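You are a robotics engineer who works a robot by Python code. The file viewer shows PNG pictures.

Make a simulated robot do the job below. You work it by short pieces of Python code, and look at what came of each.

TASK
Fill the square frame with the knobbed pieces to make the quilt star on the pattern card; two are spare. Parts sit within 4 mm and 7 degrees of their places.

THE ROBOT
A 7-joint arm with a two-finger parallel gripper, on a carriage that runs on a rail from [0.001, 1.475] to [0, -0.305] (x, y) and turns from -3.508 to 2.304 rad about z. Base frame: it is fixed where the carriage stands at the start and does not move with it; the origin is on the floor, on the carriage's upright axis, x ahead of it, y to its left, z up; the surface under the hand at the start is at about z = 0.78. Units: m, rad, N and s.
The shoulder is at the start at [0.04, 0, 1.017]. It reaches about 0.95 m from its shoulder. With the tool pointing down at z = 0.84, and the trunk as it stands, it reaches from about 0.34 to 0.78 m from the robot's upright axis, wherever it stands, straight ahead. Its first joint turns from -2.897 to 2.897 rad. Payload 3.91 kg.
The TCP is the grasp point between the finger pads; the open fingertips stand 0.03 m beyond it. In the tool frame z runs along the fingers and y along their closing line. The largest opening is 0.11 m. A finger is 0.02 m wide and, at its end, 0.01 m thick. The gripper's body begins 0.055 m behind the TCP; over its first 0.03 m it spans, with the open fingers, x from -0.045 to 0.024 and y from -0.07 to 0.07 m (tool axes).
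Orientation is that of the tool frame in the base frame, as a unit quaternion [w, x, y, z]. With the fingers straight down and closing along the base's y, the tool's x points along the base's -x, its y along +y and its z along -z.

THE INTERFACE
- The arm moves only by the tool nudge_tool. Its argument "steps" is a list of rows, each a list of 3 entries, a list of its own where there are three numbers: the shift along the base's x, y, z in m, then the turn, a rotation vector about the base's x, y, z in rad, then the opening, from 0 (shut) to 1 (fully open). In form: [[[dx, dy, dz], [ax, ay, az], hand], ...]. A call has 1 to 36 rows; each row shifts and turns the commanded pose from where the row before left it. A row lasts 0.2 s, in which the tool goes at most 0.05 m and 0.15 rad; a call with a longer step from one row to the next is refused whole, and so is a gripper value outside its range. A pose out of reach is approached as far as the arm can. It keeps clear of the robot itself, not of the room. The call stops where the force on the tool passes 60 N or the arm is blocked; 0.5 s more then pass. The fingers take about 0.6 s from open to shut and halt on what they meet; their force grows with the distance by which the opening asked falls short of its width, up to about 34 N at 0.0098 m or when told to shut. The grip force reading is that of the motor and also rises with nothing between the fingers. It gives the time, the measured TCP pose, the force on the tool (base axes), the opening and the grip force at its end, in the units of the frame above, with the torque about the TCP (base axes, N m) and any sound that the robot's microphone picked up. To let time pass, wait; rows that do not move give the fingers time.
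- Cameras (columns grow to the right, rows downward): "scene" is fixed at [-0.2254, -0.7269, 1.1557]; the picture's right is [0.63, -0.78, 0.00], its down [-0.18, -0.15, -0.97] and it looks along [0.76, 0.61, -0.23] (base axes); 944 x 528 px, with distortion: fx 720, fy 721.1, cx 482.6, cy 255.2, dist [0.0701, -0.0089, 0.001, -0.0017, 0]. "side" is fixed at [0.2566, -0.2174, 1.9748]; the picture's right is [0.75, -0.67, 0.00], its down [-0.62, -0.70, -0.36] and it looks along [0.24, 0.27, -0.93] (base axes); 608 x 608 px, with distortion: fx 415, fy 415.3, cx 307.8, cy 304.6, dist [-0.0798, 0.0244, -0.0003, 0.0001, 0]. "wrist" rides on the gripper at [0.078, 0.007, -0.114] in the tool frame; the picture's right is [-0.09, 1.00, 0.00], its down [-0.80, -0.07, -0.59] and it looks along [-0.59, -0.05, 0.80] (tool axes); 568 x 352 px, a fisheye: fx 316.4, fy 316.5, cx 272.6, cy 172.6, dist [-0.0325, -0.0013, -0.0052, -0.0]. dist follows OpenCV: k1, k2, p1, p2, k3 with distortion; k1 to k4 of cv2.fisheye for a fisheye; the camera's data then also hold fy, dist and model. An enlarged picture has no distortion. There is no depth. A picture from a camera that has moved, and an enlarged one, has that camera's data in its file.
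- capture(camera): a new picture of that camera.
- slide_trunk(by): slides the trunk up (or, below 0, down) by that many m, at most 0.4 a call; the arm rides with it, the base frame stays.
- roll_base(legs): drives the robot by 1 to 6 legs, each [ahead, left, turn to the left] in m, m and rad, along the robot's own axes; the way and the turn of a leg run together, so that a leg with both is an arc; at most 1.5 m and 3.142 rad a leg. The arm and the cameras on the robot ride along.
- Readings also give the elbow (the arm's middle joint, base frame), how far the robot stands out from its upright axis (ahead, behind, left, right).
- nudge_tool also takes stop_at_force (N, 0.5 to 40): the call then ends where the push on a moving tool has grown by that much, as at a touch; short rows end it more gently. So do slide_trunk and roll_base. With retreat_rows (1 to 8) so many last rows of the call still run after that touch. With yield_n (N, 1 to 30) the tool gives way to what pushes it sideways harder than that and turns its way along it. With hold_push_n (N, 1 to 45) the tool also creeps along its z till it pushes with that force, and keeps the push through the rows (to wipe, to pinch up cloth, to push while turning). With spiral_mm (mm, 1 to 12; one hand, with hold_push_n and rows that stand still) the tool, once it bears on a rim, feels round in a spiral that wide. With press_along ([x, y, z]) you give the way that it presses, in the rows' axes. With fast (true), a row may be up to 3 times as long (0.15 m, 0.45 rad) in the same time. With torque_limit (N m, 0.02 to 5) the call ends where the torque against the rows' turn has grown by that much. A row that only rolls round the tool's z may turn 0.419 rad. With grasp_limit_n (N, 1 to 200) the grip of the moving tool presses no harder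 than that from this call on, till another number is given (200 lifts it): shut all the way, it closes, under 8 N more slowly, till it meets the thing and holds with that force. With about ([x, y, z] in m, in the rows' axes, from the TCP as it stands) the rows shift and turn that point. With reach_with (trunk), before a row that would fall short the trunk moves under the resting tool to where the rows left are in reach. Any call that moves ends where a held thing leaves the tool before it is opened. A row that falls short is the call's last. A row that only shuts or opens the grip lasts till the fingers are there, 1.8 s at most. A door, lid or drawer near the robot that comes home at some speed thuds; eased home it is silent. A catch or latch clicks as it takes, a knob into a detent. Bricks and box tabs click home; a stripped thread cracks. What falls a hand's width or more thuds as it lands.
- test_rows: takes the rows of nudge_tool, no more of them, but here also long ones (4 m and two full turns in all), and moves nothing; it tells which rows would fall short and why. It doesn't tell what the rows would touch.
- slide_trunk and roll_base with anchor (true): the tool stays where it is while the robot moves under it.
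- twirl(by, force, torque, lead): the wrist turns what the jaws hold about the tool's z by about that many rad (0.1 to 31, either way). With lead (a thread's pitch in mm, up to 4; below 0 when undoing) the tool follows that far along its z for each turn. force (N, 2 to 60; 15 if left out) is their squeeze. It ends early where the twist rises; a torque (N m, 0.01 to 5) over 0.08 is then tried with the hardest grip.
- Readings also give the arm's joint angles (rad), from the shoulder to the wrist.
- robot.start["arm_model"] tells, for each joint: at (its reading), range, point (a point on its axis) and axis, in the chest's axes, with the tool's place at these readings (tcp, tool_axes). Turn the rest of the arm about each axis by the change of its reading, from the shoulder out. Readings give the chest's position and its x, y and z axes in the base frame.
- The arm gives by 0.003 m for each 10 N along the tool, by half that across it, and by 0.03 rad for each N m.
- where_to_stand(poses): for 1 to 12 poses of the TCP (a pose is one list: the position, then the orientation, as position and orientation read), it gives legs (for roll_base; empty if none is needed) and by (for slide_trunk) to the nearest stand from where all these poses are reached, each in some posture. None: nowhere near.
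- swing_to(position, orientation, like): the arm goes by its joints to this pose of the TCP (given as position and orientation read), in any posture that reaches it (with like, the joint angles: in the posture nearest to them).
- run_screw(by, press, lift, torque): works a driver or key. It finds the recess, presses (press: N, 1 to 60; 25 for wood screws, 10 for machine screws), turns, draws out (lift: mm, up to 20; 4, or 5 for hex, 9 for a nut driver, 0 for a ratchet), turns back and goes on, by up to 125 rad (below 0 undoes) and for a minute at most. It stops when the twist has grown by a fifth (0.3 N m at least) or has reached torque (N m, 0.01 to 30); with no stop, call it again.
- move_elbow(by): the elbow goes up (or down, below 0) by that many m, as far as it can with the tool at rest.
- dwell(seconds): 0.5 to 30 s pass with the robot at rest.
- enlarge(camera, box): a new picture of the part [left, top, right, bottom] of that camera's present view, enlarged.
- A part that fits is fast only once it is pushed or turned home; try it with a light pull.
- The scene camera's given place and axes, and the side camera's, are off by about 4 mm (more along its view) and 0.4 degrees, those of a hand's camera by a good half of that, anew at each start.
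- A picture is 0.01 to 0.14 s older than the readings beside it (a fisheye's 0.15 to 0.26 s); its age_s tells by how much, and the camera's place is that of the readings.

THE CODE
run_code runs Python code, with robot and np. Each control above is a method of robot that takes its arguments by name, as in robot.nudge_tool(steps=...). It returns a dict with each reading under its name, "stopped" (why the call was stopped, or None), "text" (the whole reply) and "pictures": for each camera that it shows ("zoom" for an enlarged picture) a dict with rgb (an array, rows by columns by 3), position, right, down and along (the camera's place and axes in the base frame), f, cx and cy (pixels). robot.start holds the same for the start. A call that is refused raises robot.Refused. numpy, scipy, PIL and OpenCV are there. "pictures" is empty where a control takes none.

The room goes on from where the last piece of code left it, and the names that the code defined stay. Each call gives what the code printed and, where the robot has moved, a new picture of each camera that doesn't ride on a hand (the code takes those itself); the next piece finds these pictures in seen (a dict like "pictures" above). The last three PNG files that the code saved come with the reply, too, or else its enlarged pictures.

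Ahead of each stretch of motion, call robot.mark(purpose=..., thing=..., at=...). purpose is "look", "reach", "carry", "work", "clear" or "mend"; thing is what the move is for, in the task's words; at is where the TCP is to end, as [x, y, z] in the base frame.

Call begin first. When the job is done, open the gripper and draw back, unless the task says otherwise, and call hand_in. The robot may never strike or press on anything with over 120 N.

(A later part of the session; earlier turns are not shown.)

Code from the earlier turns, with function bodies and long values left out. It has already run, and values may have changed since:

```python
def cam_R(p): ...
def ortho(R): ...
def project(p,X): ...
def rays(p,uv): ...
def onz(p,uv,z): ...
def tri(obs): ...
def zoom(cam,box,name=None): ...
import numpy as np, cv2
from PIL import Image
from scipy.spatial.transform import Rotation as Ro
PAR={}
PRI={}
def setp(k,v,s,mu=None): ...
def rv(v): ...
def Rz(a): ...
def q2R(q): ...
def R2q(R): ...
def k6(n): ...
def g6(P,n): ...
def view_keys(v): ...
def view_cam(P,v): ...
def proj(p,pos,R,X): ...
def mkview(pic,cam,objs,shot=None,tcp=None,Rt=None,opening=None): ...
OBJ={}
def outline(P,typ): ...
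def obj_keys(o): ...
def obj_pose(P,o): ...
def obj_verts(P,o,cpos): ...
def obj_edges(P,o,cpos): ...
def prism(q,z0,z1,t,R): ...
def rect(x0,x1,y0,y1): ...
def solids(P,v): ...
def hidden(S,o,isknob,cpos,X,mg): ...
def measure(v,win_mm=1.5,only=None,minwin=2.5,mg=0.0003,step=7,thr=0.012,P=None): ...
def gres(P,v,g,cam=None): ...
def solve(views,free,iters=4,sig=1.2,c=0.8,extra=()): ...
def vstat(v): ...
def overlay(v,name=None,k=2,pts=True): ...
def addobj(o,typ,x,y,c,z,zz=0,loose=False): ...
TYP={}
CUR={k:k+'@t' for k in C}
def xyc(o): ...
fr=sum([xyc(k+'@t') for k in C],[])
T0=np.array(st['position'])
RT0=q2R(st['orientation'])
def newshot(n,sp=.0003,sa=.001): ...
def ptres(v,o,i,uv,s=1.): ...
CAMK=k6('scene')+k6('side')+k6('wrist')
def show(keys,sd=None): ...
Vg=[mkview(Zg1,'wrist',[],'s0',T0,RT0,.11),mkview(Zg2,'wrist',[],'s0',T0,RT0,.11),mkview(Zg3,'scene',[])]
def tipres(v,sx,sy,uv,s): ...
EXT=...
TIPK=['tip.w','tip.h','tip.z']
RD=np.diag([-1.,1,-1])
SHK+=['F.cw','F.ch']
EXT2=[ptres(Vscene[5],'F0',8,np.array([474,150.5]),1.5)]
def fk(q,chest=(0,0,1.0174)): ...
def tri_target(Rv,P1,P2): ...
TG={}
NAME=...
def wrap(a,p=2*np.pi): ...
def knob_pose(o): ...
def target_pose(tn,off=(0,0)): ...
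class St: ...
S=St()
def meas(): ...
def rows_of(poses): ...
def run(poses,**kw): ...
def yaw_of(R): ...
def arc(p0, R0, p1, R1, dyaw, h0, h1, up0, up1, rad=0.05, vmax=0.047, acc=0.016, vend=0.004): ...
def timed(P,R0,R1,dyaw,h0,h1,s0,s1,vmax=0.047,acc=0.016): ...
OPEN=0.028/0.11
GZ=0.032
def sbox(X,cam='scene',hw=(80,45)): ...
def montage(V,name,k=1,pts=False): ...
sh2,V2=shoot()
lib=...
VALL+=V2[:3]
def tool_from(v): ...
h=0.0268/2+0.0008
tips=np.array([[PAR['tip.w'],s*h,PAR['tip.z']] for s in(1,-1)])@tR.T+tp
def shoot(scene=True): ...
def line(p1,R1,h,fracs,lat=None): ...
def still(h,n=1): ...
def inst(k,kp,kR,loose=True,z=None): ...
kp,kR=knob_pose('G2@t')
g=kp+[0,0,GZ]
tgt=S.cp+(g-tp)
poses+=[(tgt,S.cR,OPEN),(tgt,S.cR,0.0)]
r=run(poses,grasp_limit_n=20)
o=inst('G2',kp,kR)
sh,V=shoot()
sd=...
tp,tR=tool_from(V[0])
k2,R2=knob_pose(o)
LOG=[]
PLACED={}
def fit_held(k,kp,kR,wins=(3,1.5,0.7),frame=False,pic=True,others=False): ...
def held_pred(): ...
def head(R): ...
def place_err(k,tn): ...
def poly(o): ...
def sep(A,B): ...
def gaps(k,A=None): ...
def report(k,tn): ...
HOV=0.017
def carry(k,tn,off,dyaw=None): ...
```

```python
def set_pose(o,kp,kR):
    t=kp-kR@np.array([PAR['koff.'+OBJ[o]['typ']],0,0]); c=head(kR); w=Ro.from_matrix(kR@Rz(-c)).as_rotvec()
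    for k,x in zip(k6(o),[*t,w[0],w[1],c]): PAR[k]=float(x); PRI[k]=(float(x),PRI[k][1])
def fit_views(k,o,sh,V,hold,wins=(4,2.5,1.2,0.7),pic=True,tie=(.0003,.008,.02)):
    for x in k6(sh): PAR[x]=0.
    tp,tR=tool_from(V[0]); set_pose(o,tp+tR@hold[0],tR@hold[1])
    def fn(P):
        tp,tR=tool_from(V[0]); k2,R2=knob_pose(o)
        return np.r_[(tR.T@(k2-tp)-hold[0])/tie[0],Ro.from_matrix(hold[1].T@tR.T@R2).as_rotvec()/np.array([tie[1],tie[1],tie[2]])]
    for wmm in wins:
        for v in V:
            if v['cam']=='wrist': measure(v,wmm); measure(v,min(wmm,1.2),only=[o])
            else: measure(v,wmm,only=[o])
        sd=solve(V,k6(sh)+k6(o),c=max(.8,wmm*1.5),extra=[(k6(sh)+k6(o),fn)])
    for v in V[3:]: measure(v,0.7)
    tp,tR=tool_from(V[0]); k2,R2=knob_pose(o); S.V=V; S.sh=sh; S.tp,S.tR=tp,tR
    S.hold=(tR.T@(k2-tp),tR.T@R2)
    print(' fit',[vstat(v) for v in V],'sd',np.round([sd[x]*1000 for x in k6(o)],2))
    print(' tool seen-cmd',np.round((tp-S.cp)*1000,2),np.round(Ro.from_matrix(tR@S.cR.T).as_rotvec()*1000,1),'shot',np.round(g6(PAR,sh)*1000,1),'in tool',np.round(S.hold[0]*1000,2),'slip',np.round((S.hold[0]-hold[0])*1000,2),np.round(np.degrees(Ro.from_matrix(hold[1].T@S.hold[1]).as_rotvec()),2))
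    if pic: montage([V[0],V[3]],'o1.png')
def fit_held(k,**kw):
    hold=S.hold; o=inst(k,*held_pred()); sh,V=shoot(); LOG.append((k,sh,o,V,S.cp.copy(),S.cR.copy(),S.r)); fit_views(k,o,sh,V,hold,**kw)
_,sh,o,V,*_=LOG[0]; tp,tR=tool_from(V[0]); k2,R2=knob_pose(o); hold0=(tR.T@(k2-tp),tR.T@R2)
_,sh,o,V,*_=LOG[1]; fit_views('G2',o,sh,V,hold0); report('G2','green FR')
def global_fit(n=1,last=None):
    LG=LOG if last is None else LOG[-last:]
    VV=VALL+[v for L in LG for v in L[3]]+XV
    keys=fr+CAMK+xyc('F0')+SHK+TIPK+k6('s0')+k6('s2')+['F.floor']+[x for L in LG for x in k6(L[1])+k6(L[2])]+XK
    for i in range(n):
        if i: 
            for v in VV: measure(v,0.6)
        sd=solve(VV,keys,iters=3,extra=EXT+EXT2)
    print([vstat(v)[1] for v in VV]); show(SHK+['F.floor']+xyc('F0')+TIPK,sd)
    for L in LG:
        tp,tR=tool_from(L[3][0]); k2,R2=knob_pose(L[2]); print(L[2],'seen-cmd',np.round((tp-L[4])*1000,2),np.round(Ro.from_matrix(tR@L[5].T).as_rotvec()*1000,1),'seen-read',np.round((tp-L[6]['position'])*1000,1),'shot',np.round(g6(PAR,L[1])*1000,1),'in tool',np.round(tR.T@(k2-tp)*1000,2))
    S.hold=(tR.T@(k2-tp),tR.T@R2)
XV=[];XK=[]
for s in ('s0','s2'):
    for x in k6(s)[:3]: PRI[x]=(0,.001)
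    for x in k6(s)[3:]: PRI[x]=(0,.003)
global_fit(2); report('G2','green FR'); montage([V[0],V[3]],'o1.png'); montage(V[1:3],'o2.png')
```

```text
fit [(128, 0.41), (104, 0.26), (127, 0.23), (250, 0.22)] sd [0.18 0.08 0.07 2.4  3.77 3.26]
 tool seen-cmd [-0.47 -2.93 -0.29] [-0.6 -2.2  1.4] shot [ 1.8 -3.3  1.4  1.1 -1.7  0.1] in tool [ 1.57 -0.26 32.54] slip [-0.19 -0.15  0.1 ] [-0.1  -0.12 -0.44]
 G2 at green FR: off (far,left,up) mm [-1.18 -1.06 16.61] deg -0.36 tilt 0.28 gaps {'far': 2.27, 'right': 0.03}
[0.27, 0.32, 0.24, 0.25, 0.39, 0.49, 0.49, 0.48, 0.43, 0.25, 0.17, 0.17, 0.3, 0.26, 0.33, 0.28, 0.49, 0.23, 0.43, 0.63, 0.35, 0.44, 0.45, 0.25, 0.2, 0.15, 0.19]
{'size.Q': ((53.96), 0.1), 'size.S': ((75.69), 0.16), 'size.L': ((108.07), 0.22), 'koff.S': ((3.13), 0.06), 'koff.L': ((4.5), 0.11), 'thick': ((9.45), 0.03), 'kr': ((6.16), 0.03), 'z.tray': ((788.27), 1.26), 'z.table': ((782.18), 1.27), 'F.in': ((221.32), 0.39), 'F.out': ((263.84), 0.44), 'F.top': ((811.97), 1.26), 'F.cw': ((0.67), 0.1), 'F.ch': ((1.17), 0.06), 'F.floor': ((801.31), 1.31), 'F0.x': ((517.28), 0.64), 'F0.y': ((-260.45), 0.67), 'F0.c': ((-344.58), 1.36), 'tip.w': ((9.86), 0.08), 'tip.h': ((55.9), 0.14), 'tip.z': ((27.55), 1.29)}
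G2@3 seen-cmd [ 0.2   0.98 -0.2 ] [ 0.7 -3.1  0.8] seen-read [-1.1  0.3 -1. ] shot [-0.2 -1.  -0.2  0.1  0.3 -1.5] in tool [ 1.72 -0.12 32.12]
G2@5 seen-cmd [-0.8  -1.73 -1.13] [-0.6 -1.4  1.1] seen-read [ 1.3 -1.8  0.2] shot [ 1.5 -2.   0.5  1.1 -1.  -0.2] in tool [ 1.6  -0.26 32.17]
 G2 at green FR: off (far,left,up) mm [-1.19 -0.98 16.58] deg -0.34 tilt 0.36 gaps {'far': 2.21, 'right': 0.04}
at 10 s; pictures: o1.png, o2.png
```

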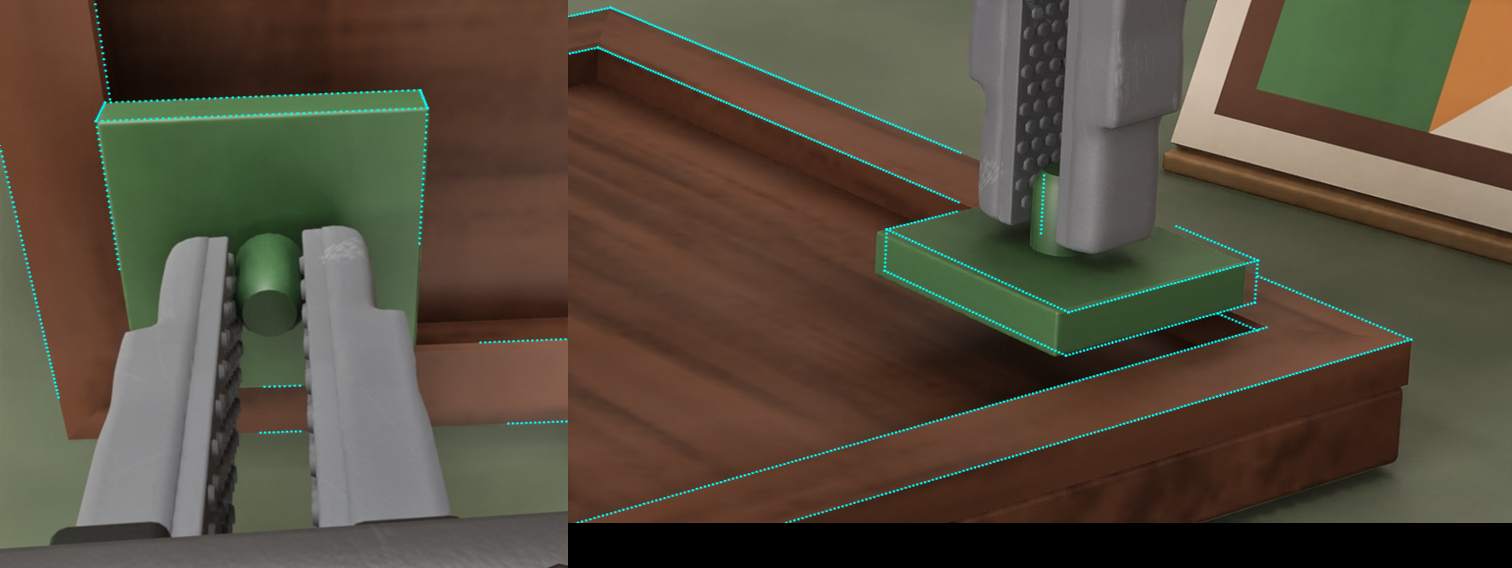

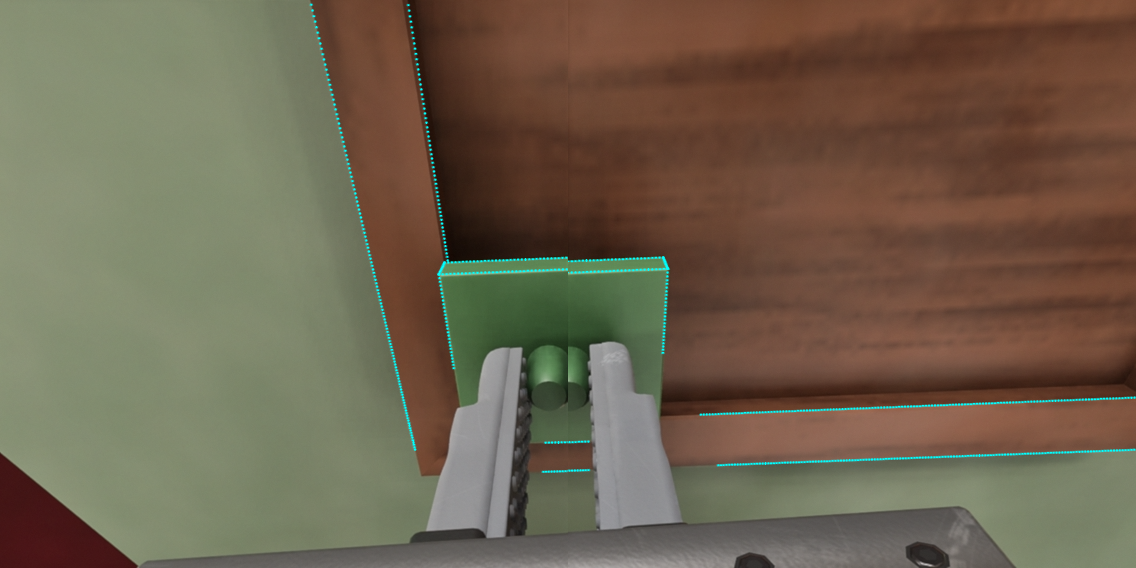

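```python
S.r=robot.dwell(seconds=0.5); print(S.r['time'],S.r['position'],S.r['orientation'],S.r.get('mean force'))
LOG.pop()
fit_held('G2'); report('G2','green FR'); print([v['pic']['age_s'] for v in S.V])
```

```text
10.3 [0.5658, -0.3648, 0.8597] [0.0, 0.149, 0.989, -0.001] [0.03, -0.04, -0.31]
 fit [(130, 1.37), (106, 1.1), (127, 0.5), (327, 0.27)] sd [0.14 0.07 0.07 2.23 2.76 3.28]
 tool seen-cmd [-2.    0.11 -1.47] [-0.7  0.1  0.7] shot [ 0.5 -0.2 -0.2  1.   0.7 -0.4] in tool [ 1.36 -0.24 32.19] slip [-0.24  0.02  0.02] [-0.16  0.55  0.07]
 G2 at green FR: off (far,left,up) mm [-2.74  0.35 16.22] deg -0.29 tilt 0.35 gaps {'far': 3.79, 'right': 1.4}
[0.244, 0.244, 0.244, 0.088]
at 10 s; pictures: scene, side, o1.png
```

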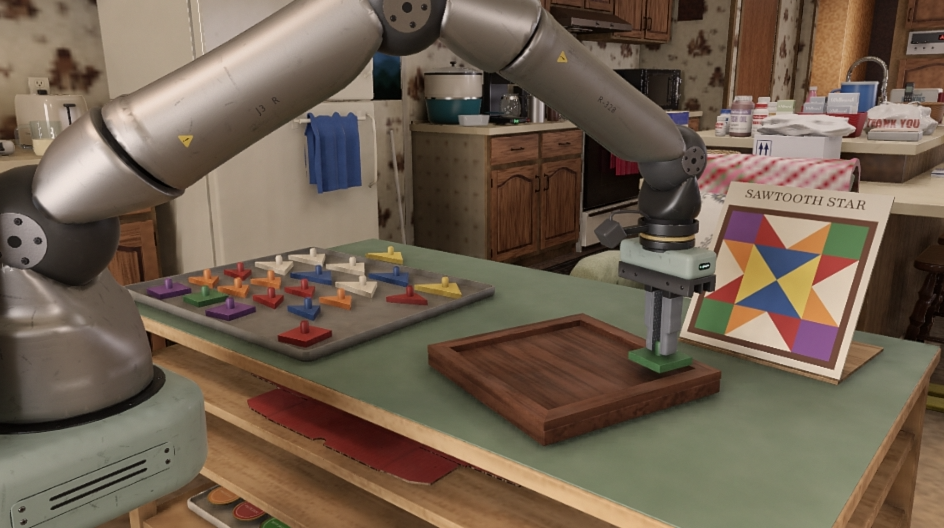

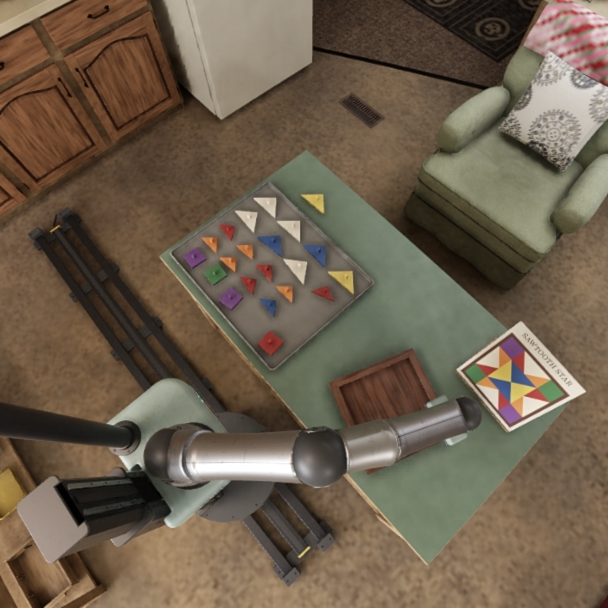

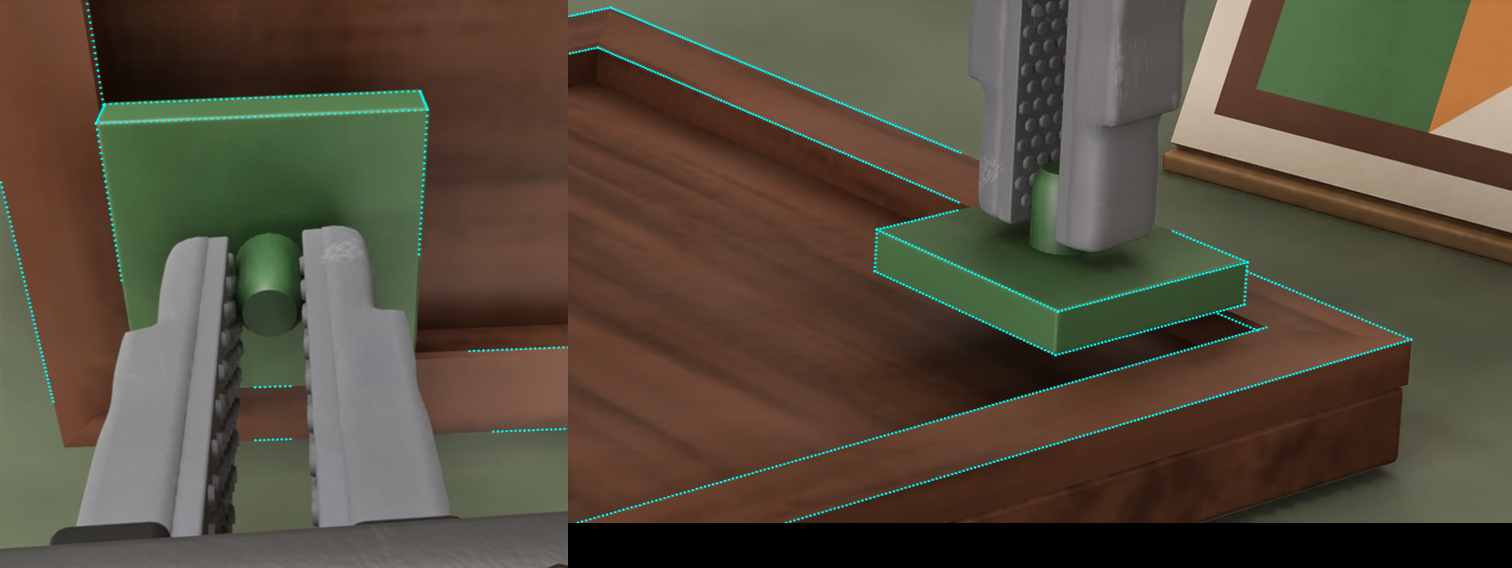

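```python
global_fit(2); report('G2','green FR')
def goal_cmd(k,tn,off,dz,level=False):
    kp,kR=knob_pose(CUR[k]); p,R=target_pose(tn,off); p=p+[0,0,dz]; a=place_err(k,tn)[1]
    dR=Rz(-a)
    if level: dR=dR@rv(np.cross(kR[:,2],[0,0,1]))
    R1=dR@S.cR; return S.cp+(p-kp)-(R1-S.cR)@S.hold[0],R1
p1,R1=goal_cmd('G2','green FR',(-.001,.001),0.002)
poses=line(p1,R1,0,[.12,.35,.62,.85,.97,1],[.5,.9,1,1,1,1]); poses+=[poses[-1]]*2
r=run(poses,stop_at_force=5); print(r.get('mean force'))
fit_held('G2'); report('G2','green FR')
```

```text
[0.27, 0.31, 0.25, 0.25, 0.31, 0.5, 0.5, 0.48, 0.43, 0.25, 0.19, 0.21, 0.37, 0.24, 0.33, 0.29, 0.5, 0.23, 0.43, 0.64, 0.34, 0.43, 0.44, 0.39, 0.42, 0.34, 0.28]
{'size.Q': ((54.02), 0.1), 'size.S': ((75.78), 0.16), 'size.L': ((108.22), 0.22), 'koff.S': ((3.13), 0.06), 'koff.L': ((4.51), 0.11), 'thick': ((9.48), 0.03), 'kr': ((6.17), 0.03), 'z.tray': ((788.28), 1.26), 'z.table': ((782.19), 1.27), 'F.in': ((221.38), 0.39), 'F.out': ((264.31), 0.44), 'F.top': ((812.01), 1.26), 'F.cw': ((0.81), 0.1), 'F.ch': ((1.11), 0.06), 'F.floor': ((801.41), 1.31), 'F0.x': ((517.67), 0.64), 'F0.y': ((-261.15), 0.67), 'F0.c': ((-344.41), 1.36), 'tip.w': ((9.87), 0.08), 'tip.h': ((55.98), 0.14), 'tip.z': ((27.51), 1.29)}
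G2@3 seen-cmd [ 0.32  0.92 -0.21] [ 0.7 -3.   0.9] seen-read [-0.9  0.3 -1. ] shot [-0.1 -1.1 -0.2  0.1  0.4 -1.5] in tool [ 1.73 -0.13 32.07]
G2@7 seen-cmd [-1.74 -0.67 -1.33] [-0.8 -1.3  0.9] seen-read [ 0.4 -0.8 -0.4] shot [ 0.7 -1.  -0.1  1.  -0.7 -0.2] in tool [ 1.25 -0.24 32.24]
 G2 at green FR: off (far,left,up) mm [-2.69  0.23 16.19] deg -0.3 tilt 0.43 gaps {'far': 3.73, 'right': 1.27}
t 12.0 rows 8 stop None pos [ 0.5699 -0.3644  0.8465] err mm [0.1 0.4 0. ] mrad [-2.   0.3 -3.2] F [-0.3, 0.5, 0.5] open 0.0112 19.6 q [0.777, 0.93, 0.305, 1.257, -0.293, 0.997, -0.127]
[0.34, 0.28, -0.45]
 fit [(136, 0.14), (116, 0.34), (123, 0.24), (301, 0.26)] sd [0.11 0.06 0.06 2.26 2.61 2.72]
 tool seen-cmd [-0.66 -0.5  -0.81] [-0.4 -0.7 -4.3] shot [ 0.6 -1.3 -1.7  0.1 -1.3 -0.6] in tool [ 1.68 -0.22 32.  ] slip [ 0.43  0.02 -0.24] [ 0.27 -0.68  0.04]
 G2 at green FR: off (far,left,up) mm [-0.5   1.55  2.76] deg -0.26 tilt 0.28 gaps {'far': 1.55, 'right': 2.6}
at 12 s; pictures: scene, side, o1.png
```

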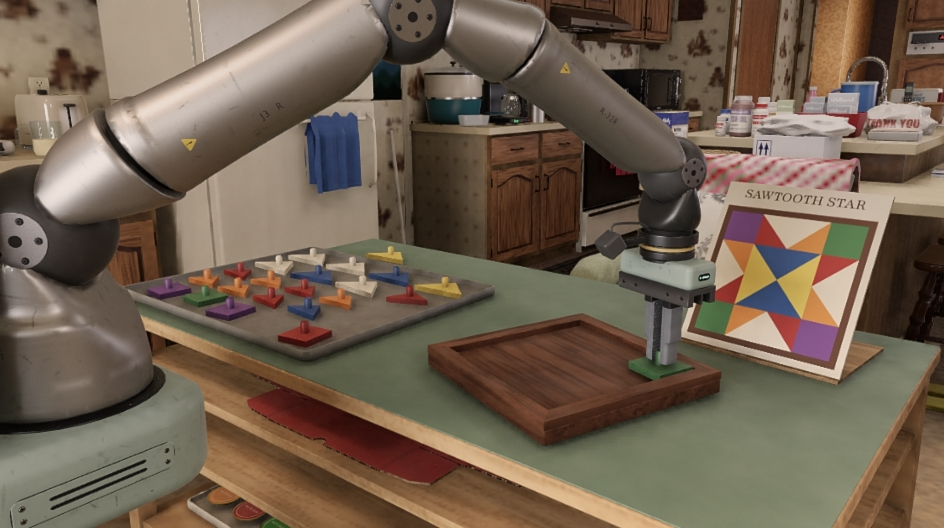

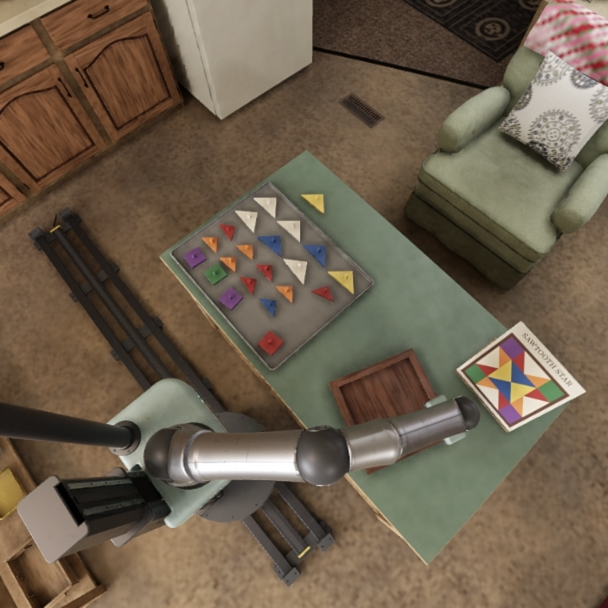

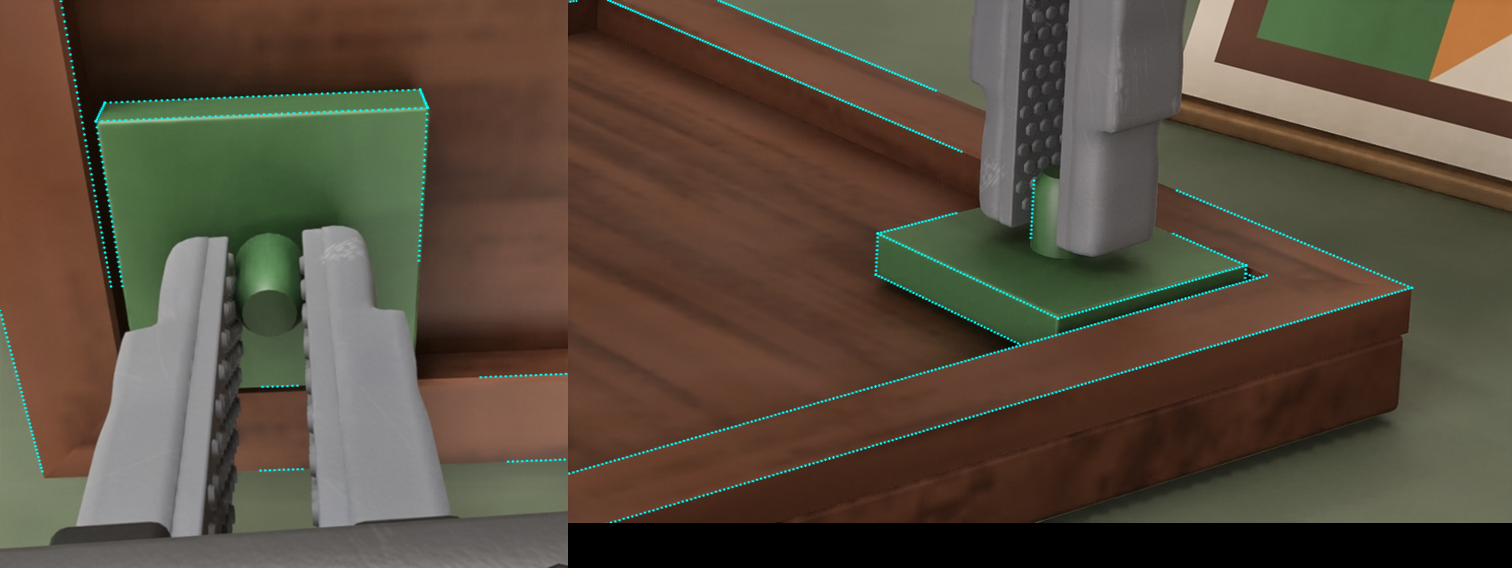

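```python
def tpoly(tn,off=(0,0)):
    typ='Q' if tn[0] in 'pg' else ('S' if tn[0] in 'ro' else 'L'); u,h=TG[tn]; s={'Q':.054,'S':.07537,'L':.10759}[typ]
    q=outline({'size.'+typ:s},typ)-[0 if typ=='Q' else s/2*(np.sqrt(2)-1-1/3),0]; return q@Rz(h)[:2,:2].T+u+off
names=list(TG); ADJ=[]
for a in names:
    X=tpoly(a); d=np.roll(X,-1,0)-X; N=np.c_[d[:,1],-d[:,0]]; N/=np.linalg.norm(N,axis=1,keepdims=True)
    for i in range(len(X)):
        for f in (.25,.75):
            q=X[i]+d[i]*f+N[i]*.002
            if abs(q).max()>.11: b='rim'
            else: b=[n for n in names if cv2.pointPolygonTest((tpoly(n)*1000).astype(np.float32),tuple(float(x) for x in q*1000),False)>0][0]
            if not any(x[0]==a and x[1]==b and x[2]@N[i]>.9 for x in ADJ): ADJ.append((a,b,N[i]))
LAST='blue near'; M=[];y=[]
for a,b,n in ADJ:
    row=np.zeros(40); row[2*names.index(a):][:2]=-n
    if b!='rim': row[2*names.index(b):][:2]=n
    w=0.05 if LAST in(a,b) else (1.41 if b=='rim' else 1); M.append(row*w); y.append(w*((2 if LAST in(a,b) else 0.7)-1))
sol=np.linalg.lstsq(np.array(M),np.array(y),rcond=None)[0].reshape(20,2); BIAS={n:sol[i]/1000 for i,n in enumerate(names)}
for n in names: print(n,np.round(BIAS[n]*1000,2),[round(float(1+nn@((BIAS[b] if b!='rim' else 0)-BIAS[a])*1000),2) for a,b,nn in ADJ if a==n])
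p1,R1=goal_cmd('G2','green FR',BIAS['green FR'],-0.0003)
poses=line(p1,R1,0,[.25,.65,1],[.6,1,1]); poses+=[poses[-1]]*3
r=run(poses,stop_at_force=5); print(r.get('mean force'))
fit_held('G2'); report('G2','green FR')
```

```text
red far [1.3  0.59] [0.7, 0.7, 0.7]
orange far [ 1.3  -0.59] [0.7, 0.7, 0.7]
white far [0.29 0.  ] [0.7, 0.71, 0.7]
blue far [1.6 0. ] [0.7, 0.7, 0.7, 0.7]
red right [ 0.59 -1.3 ] [0.7, 0.7, 0.7]
orange right [-0.59 -1.3 ] [0.7, 0.7, 0.7]
white right [-0.   -0.29] [0.7, 0.71, 0.7]
yellow right [ 3.62 -1.6 ] [3.94, 0.7, 0.7, 0.7]
red near [-1.3  -0.59] [3.37, 0.7, 0.7]
orange near [-1.3   0.59] [0.7, 0.7, 3.37]
white near [-0.29 -0.  ] [0.7, 0.71, 0.7]
blue near [1.07 0.  ] [3.94, 3.37, 3.37, 3.94]
red left [-0.59  1.3 ] [0.7, 0.7, 0.7]
orange left [0.59 1.3 ] [0.7, 0.7, 0.7]
white left [0.   0.29] [0.7, 0.71, 0.7]
yellow left [3.62 1.6 ] [0.7, 0.7, 0.7, 3.94]
purple FL [0.3 0.3] [0.7, 0.7, 0.7, 0.7]
green FR [ 0.3 -0.3] [0.7, 0.7, 0.7, 0.7]
green NL [-0.3  0.3] [0.7, 0.7, 0.7, 0.7]
purple NR [-0.3 -0.3] [0.7, 0.7, 0.7, 0.7]
t 13.4 rows 6 stop None pos [ 0.5701 -0.3658  0.8432] err mm [ 0.1  1.  -0.2] mrad [-0.3 -2.   0.2] F [0.3, -0.5, 0.4] open 0.0112 19.8 q [0.777, 0.935, 0.307, 1.251, -0.295, 0.995, -0.138]
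[0.47, 0.03, 1.26]
 fit [(132, 0.23), (115, 0.32), (121, 0.19), (282, 0.24)] sd [0.12 0.07 0.06 2.24 2.54 2.79]
 tool seen-cmd [-0.15  0.77  0.29] [ 0.1 -1.4 -0.6] shot [ 0.7 -1.9 -1.   1.2 -1.2  0.1] in tool [ 1.71 -0.22 31.94] slip [ 0.03  0.   -0.06] [ 0.15 -0.1  -0.01]
 G2 at green FR: off (far,left,up) mm [0.33 1.08 0.86] deg 0.2 tilt 0.51 gaps {'far': 0.75, 'right': 2.17}
at 13 s; pictures: scene, side, o1.png
```

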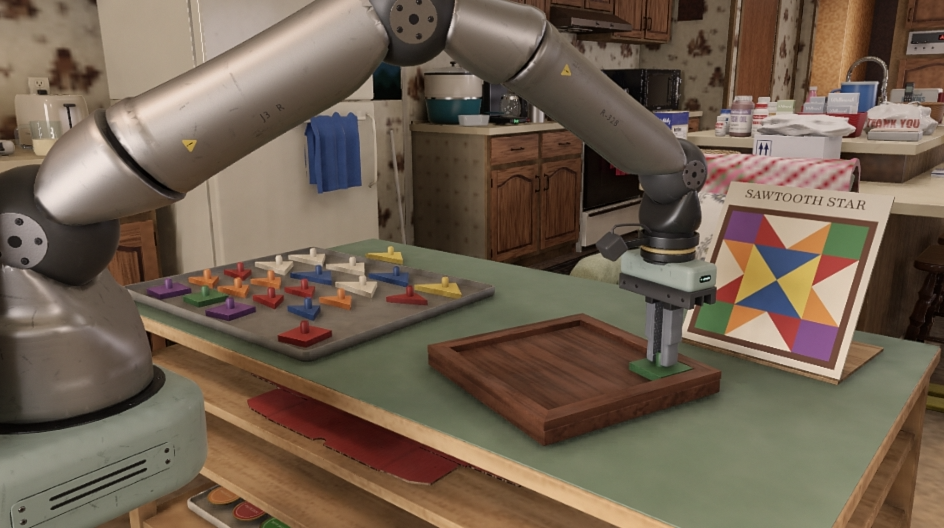

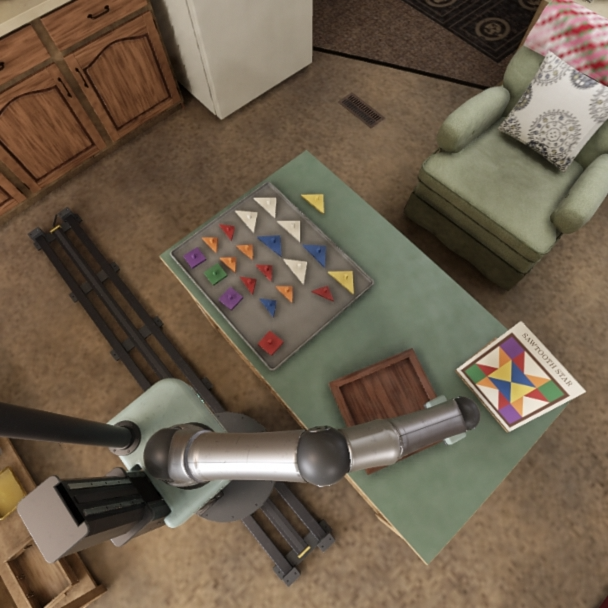

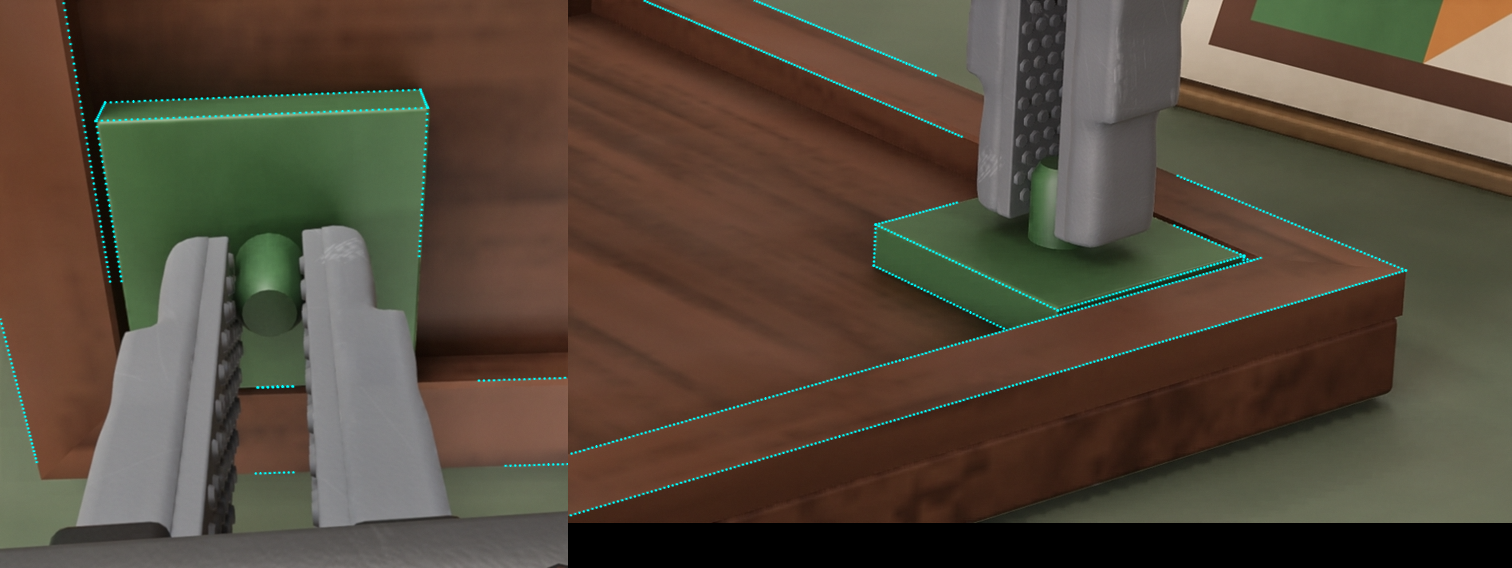

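```python
def make_bias(grim,gin):
    M=[];y=[]
    for a,b,n in ADJ:
        row=np.zeros(40); row[2*names.index(a):][:2]=-n
        if b!='rim': row[2*names.index(b):][:2]=n
        w=0.05 if LAST in(a,b) else (1.41 if b=='rim' else 1); M.append(row*w); y.append(w*((2 if LAST in(a,b) else (grim if b=='rim' else gin))-1))
    sol=np.linalg.lstsq(np.array(M),np.array(y),rcond=None)[0].reshape(20,2); return {n:sol[i]/1000 for i,n in enumerate(names)}
BIAS=make_bias(.45,1.08)
for n in ['red far','white far','blue far','yellow right','blue near','green FR']: print(n,np.round(BIAS[n]*1000,2),[round(float(1+nn@((BIAS[b] if b!='rim' else 0)-BIAS[a])*1000),2) for a,b,nn in ADJ if a==n])
p1,R1=goal_cmd('G2','green FR',BIAS['green FR'],0.0011)
poses=line(p1,S.cR,0,[.5,1]); poses+=[poses[-1]]*2
r=run(poses,stop_at_force=5); print(r.get('mean force'))
fit_held('G2',pic=False); report('G2','green FR')
def release(k,tn,up=0.024):
    kp,kR=knob_pose(CUR[k]); p1=S.cp+[0,0,up]
    robot.mark(purpose='clear',thing=NAME[k[0]],at=[float(x) for x in p1])
    poses=still(OPEN)+line(p1,S.cR,OPEN,[.2,.65,1]); r=run(poses)
    o=inst(k,kp,kR,False,'z.seat'); PLACED[k]=tn
    for x,s in zip(xyc(o),(.001,.001,.03)): PRI[x]=(PAR[x],s)
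setp('z.seat',PAR['F.floor']+.0007,.001)
assert np.abs(place_err('G2','green FR')[0][:2]-BIAS['green FR']).max()<.0008
release('G2','green FR')
```

```text
red far [0.9  0.47] [1.08, 1.08, 1.08]
white far [0.55 0.  ] [1.08, 0.45, 1.08]
blue far [0.82 0.  ] [1.08, 1.08, 1.08, 1.08]
yellow right [ 1.53 -0.82] [2.4, 1.08, 1.08, 1.08]
blue near [0.38 0.  ] [2.4, 2.28, 2.28, 2.4]
green FR [ 0.55 -0.55] [1.08, 1.08, 0.45, 0.45]
t 14.7 rows 4 stop stopped in row 4: the force on the tool changed by as much as was asked; the commanded pose now lies on the row's line, as far along as the tool got pos [ 0.5703 -0.3654  0.844 ] err mm [0.7 3.  0.4] mrad [ 1.7 -2.3  0.2] F [0.3, 0.1, 0.4] open 0.0112 19.6 q [0.778, 0.939, 0.307, 1.244, -0.293, 1.002, -0.14]
time: 14.7
position: [0.5703, -0.3654, 0.844]
orientation: [0.001, 0.145, 0.989, 0.001]
force: [0.3, 0.1, 0.4]
mean force: [-2.33, 3.03, 3.85]
ft_torque: [-0.02, 0.0, -0.01]
opening: 0.0112
gripper_force: 19.6
joint angles: [0.778, 0.939, 0.307, 1.244, -0.293, 1.002, -0.14]
elbow: [0.2806, -0.2197, 1.2141]
joints allow a turn about the tool's z of: [3.84, -3.142]
trunk travel left (down, up): [-0.463, 0.127]
robot x, y, heading: [0.0008, 0.0049, -0.002]
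stands out: [0.626, 0.209, 1.685, 0.515]
chest position: [-0.0004, 0.0001, 1.0178]
chest axes: [[1.0, -0.0001, 0.0], [0.0001, 1.0, 0.0], [0.0, 0.0, 1.0]]
stopped in row 4: the force on the tool changed by as much as was asked; the commanded pose now lies on the row's line, as far along as the tool got
[-2.33, 3.03, 3.85]
 fit [(132, 0.22), (114, 0.34), (121, 0.19), (291, 0.25)] sd [0.11 0.06 0.06 2.33 2.55 2.8 ]
 tool seen-cmd [0.4  1.38 0.11] [ 2.6 -0.5  0.2] shot [ 1.  -0.5 -1.2 -0.1 -0.7 -1.3] in tool [ 1.71 -0.21 31.9 ] slip [ 0.01  0.01 -0.04] [-0.01 -0.05  0.01]
 G2 at green FR: off (far,left,up) mm [0.81 0.27 0.96] deg 0.26 tilt 0.57 gaps {'far': 0.25, 'right': 1.33}
Traceback (most recent call last):
  File "code21", line 22, in <module>
    assert np.abs(place_err('G2','green FR')[0][:2]-BIAS['green FR']).max()<.0008
           ^^^^^^^^^^^^^^^^^^^^^^^^^^^^^^^^^^^^^^^^^^^^^^^^^^^^^^^^^^^^^^^^^^^^^^
AssertionError
at 15 s; pictures: scene, side, 079_zoom.png, 080_zoom.png, 081_zoom.png
```

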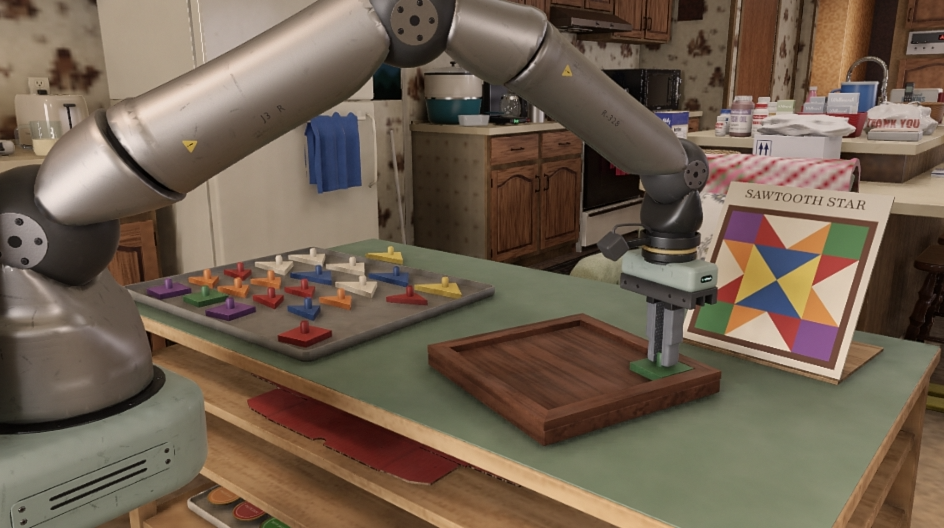

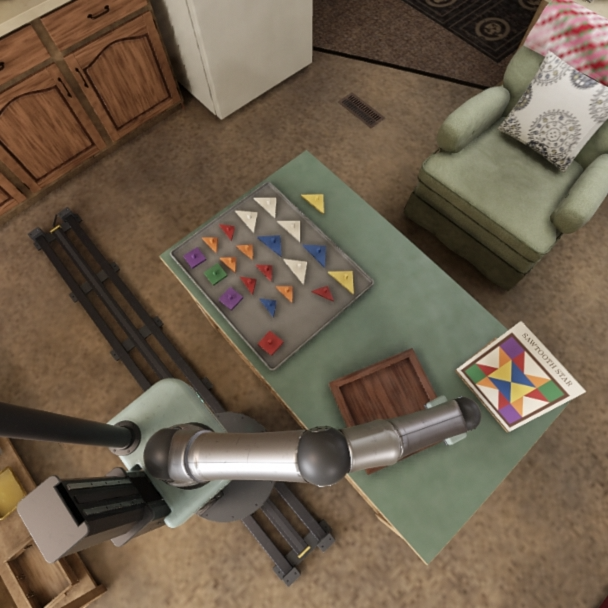

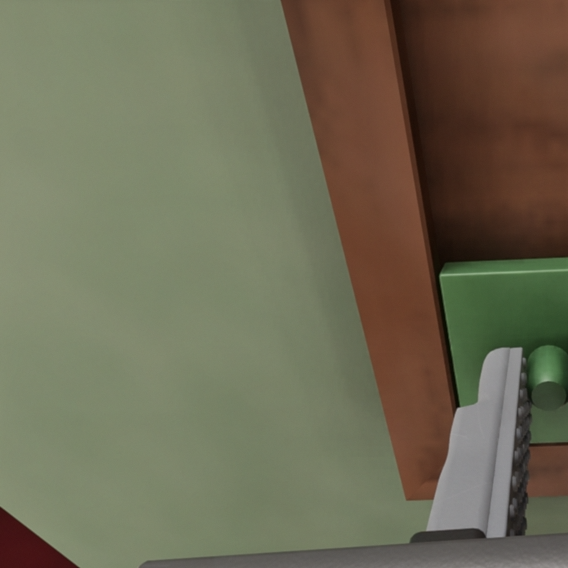

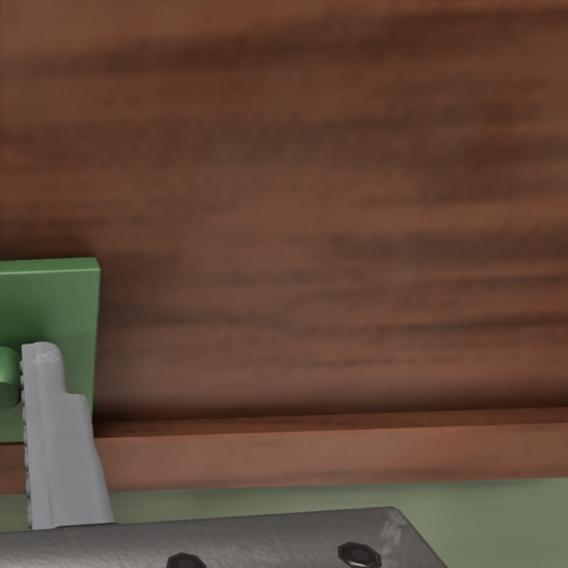

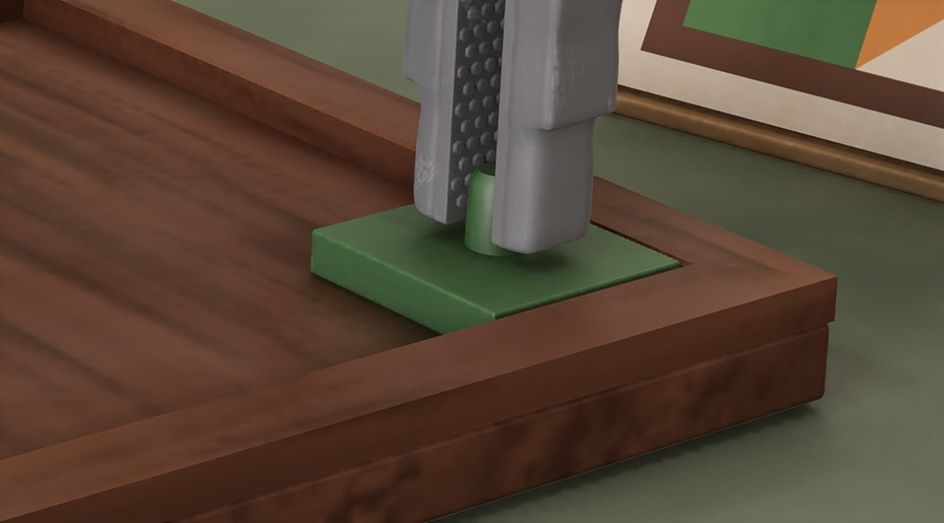

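```python
S.cp=S.tp+np.array([.0002,0,.0004])
def target_pose(tn,off=(0,0)):
    t,R=obj_pose(PAR,CUR['F']); u,h=TG[tn]; p=t+R@np.r_[u+np.array(off),0]; p[2]=PAR['z.seat']+PAR['thick']; return p,R@Rz(h)
release('G2','green FR')
def azim(p): c=S.r['chest position']; return np.arctan2(p[1]-c[1],p[0]-c[0]-.04)
def choose_yaw(k,tn,lim=1.5):
    kp,kR=knob_pose(CUR[k]); p,R=target_pose(tn); per=np.pi/2 if TYP[k]=='Q' else 2*np.pi
    a0,a1,a2=azim(S.cp),azim(kp),azim(p); d=(a2-a1)+wrap(head(R)-head(kR)-(a2-a1),per) if TYP[k]!='Q' else wrap(head(R)-head(kR),per)
    y0=yaw_of(S.cR); y0=a0+wrap(y0-a0); ys=np.radians(np.arange(-180,181,2.))
    w1=ys-a1; w2=ys+d-a2; cost=np.abs(ys-y0)*.5+.3*(w1**2+w2**2)+10*np.maximum(np.abs(w1)-lim,0)**2+10*np.maximum(np.abs(w2)-lim,0)**2
    y=ys[cost.argmin()]; return y,y-y0,d
def pick(k,tn,yaw=None):
    y,dy,d=choose_yaw(k,tn)
    if yaw is not None: dy+=yaw-y; y=yaw
    S.d=d; kp,kR=knob_pose(CUR[k]); g=kp+[0,0,GZ]; R1=Rz(y)@RD
    print('pick',k,'yaw',round(np.degrees(y)),'turn on the way',round(np.degrees(dy)),'turn in carry',round(np.degrees(d)))
    poses=arc(S.cp,S.cR,g+[0,0,.001],R1,dy,OPEN,OPEN,0.005,0.035,rad=0.035,acc=0.014)
    poses+=[(g,R1,OPEN),(g,R1,OPEN)]
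    tx=robot.test_rows(steps=rows_of(poses))['text']; assert tx.startswith('every row'),tx
    robot.mark(purpose='reach',thing=NAME[k[0]],at=[float(x) for x in g])
    r=run(poses); assert not r['stopped']
    grip(k)
def grip(k):
    kp,kR=knob_pose(CUR[k]); sh,V=shoot(False)
    for wmm in (3.5,2,1):
        for v in V: measure(v,wmm)
        solve(V,k6(sh),c=wmm*1.5)
    tp,tR=tool_from(V[0]); e=tR.T@(kp-tp); print(' before grip: knob in tool',np.round(e*1000,1),[vstat(v) for v in V])
    if abs(e[0])>.004 or abs(e[1])>.003 or not .029<e[2]<.0355: montage(V,'o1.png'); raise RuntimeError('off the knob')
    r=run(still(0.0),grasp_limit_n=20); assert .009<r['opening']<.0135
    S.hold=(e*[1,0,1],tR.T@kR); fit_held(k,wins=(3,1.5,.7),pic=False,tie=(.001,.01,.03))
def survey(pic=True,frame=True):
    objs=list(CUR.values()); t,R=obj_pose(PAR,CUR['F']); p,Rt=meas()
    cs=[t+R@np.array([a,b,0])*.055+[0,0,.812] for a in(1,-1) for b in (1,-1)]
    V=[mkview(zoom('side',sbox(c,'side',(50,50))),'side',objs) for c in cs]+[mkview(zoom('scene',sbox(c)),'scene',objs,None,p,Rt,S.r['opening']) for c in cs]
    keys=[x for k in PLACED for x in xyc(CUR[k])]+['z.seat']; only=[CUR[k] for k in PLACED]+[CUR['F']]
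    before={k:knob_pose(CUR[k])[0] for k in PLACED}
    for x in keys[:-1]: PRI[x]=(PAR[x],PRI[x][1])
    for wmm in (1.0,.5):
        for v in V: measure(v,wmm,only=only,minwin=1.5)
        solve(V,keys)
    f0=[PAR[x] for x in xyc(CUR['F'])]; solve(V,xyc(CUR['F'])); df=np.array([PAR[x] for x in xyc(CUR['F'])])-f0
    for x,y in zip(xyc(CUR['F']),f0): PAR[x]=y
    print('survey',[vstat(v)[1] for v in V],'frame moved',np.round(df*1000,2),'seat-floor',round((PAR['z.seat']-PAR['F.floor'])*1000,2))
    for i,(k,tn) in enumerate(PLACED.items()):
        if i==len(PLACED)-1 or np.linalg.norm((knob_pose(CUR[k])[0]-before[k])[:2])>.00025: report(k,tn)
    S.SV=V
    if pic:
        v=mkview(zoom('side',[327,345,459,477]),'side',objs); Image.fromarray(np.hstack([v['pic']['rgb'],overlay(v,None,1,False)])).save('o2.png')
pick('P2','purple NR'); survey()
```

```text
t 16.1 rows 4 stop None pos [ 0.5714 -0.3666  0.8664] err mm [ 1.2  0.5 -1.7] mrad [ 1.7 -2.3  0.2] F [-0.2, 0.1, -0.4] open 0.0281 0.1 q [0.78, 0.911, 0.311, 1.232, -0.283, 1.042, -0.148]
pick P2 yaw -10 turn on the way 7 turn in carry -28
t 20.7 rows 22 stop None pos [0.395  0.2991 0.8305] err mm [ 1.9 -0.9  0.7] mrad [ 2.  -0.2  0.3] F [-0.7, 0.2, 0.4] open 0.0281 0.1 q [-0.356, 0.613, 0.426, 2.0, -0.424, 0.614, 1.239]
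 before grip: knob in tool [ 0.8 -1.1 32.4] [(145, 0.45), (151, 0.31), (331, 0.46)]
t 21.7 rows 1 stop None pos [0.395  0.299  0.8305] err mm [ 1.9 -1.   0.7] mrad [ 2.  -0.2  0.3] F [-0.2, 0.3, 0.0] open 0.0113 19.1 q [-0.354, 0.613, 0.426, 2.0, -0.424, 0.614, 1.237]
 fit [(120, 0.45), (141, 0.29), (318, 0.44), (930, 0.44)] sd [0.09 0.14 0.07 2.87 2.58 3.34]
 tool seen-cmd [ 1.12 -0.32 -0.05] [ 2.3 -2.5  0.3] shot [ 1.3  1.1 -1.   0.1 -1.6 -0.3] in tool [ 1.18 -0.07 31.94] slip [ 0.39 -0.07 -0.49] [ 0.25 -0.1   0.12]
survey [0.29, 0.42, 0.33, 0.43, 0.17, 0.17, 0.2, 0.45] frame moved [-0.03 -0.04  0.31] seat-floor 0.96
 G2 at green FR: off (far,left,up) mm [0.88 0.32 0.  ] deg 0.24 tilt 0.0 gaps {'far': 0.19, 'right': 1.39}
at 22 s; pictures: scene, side, o2.png
```

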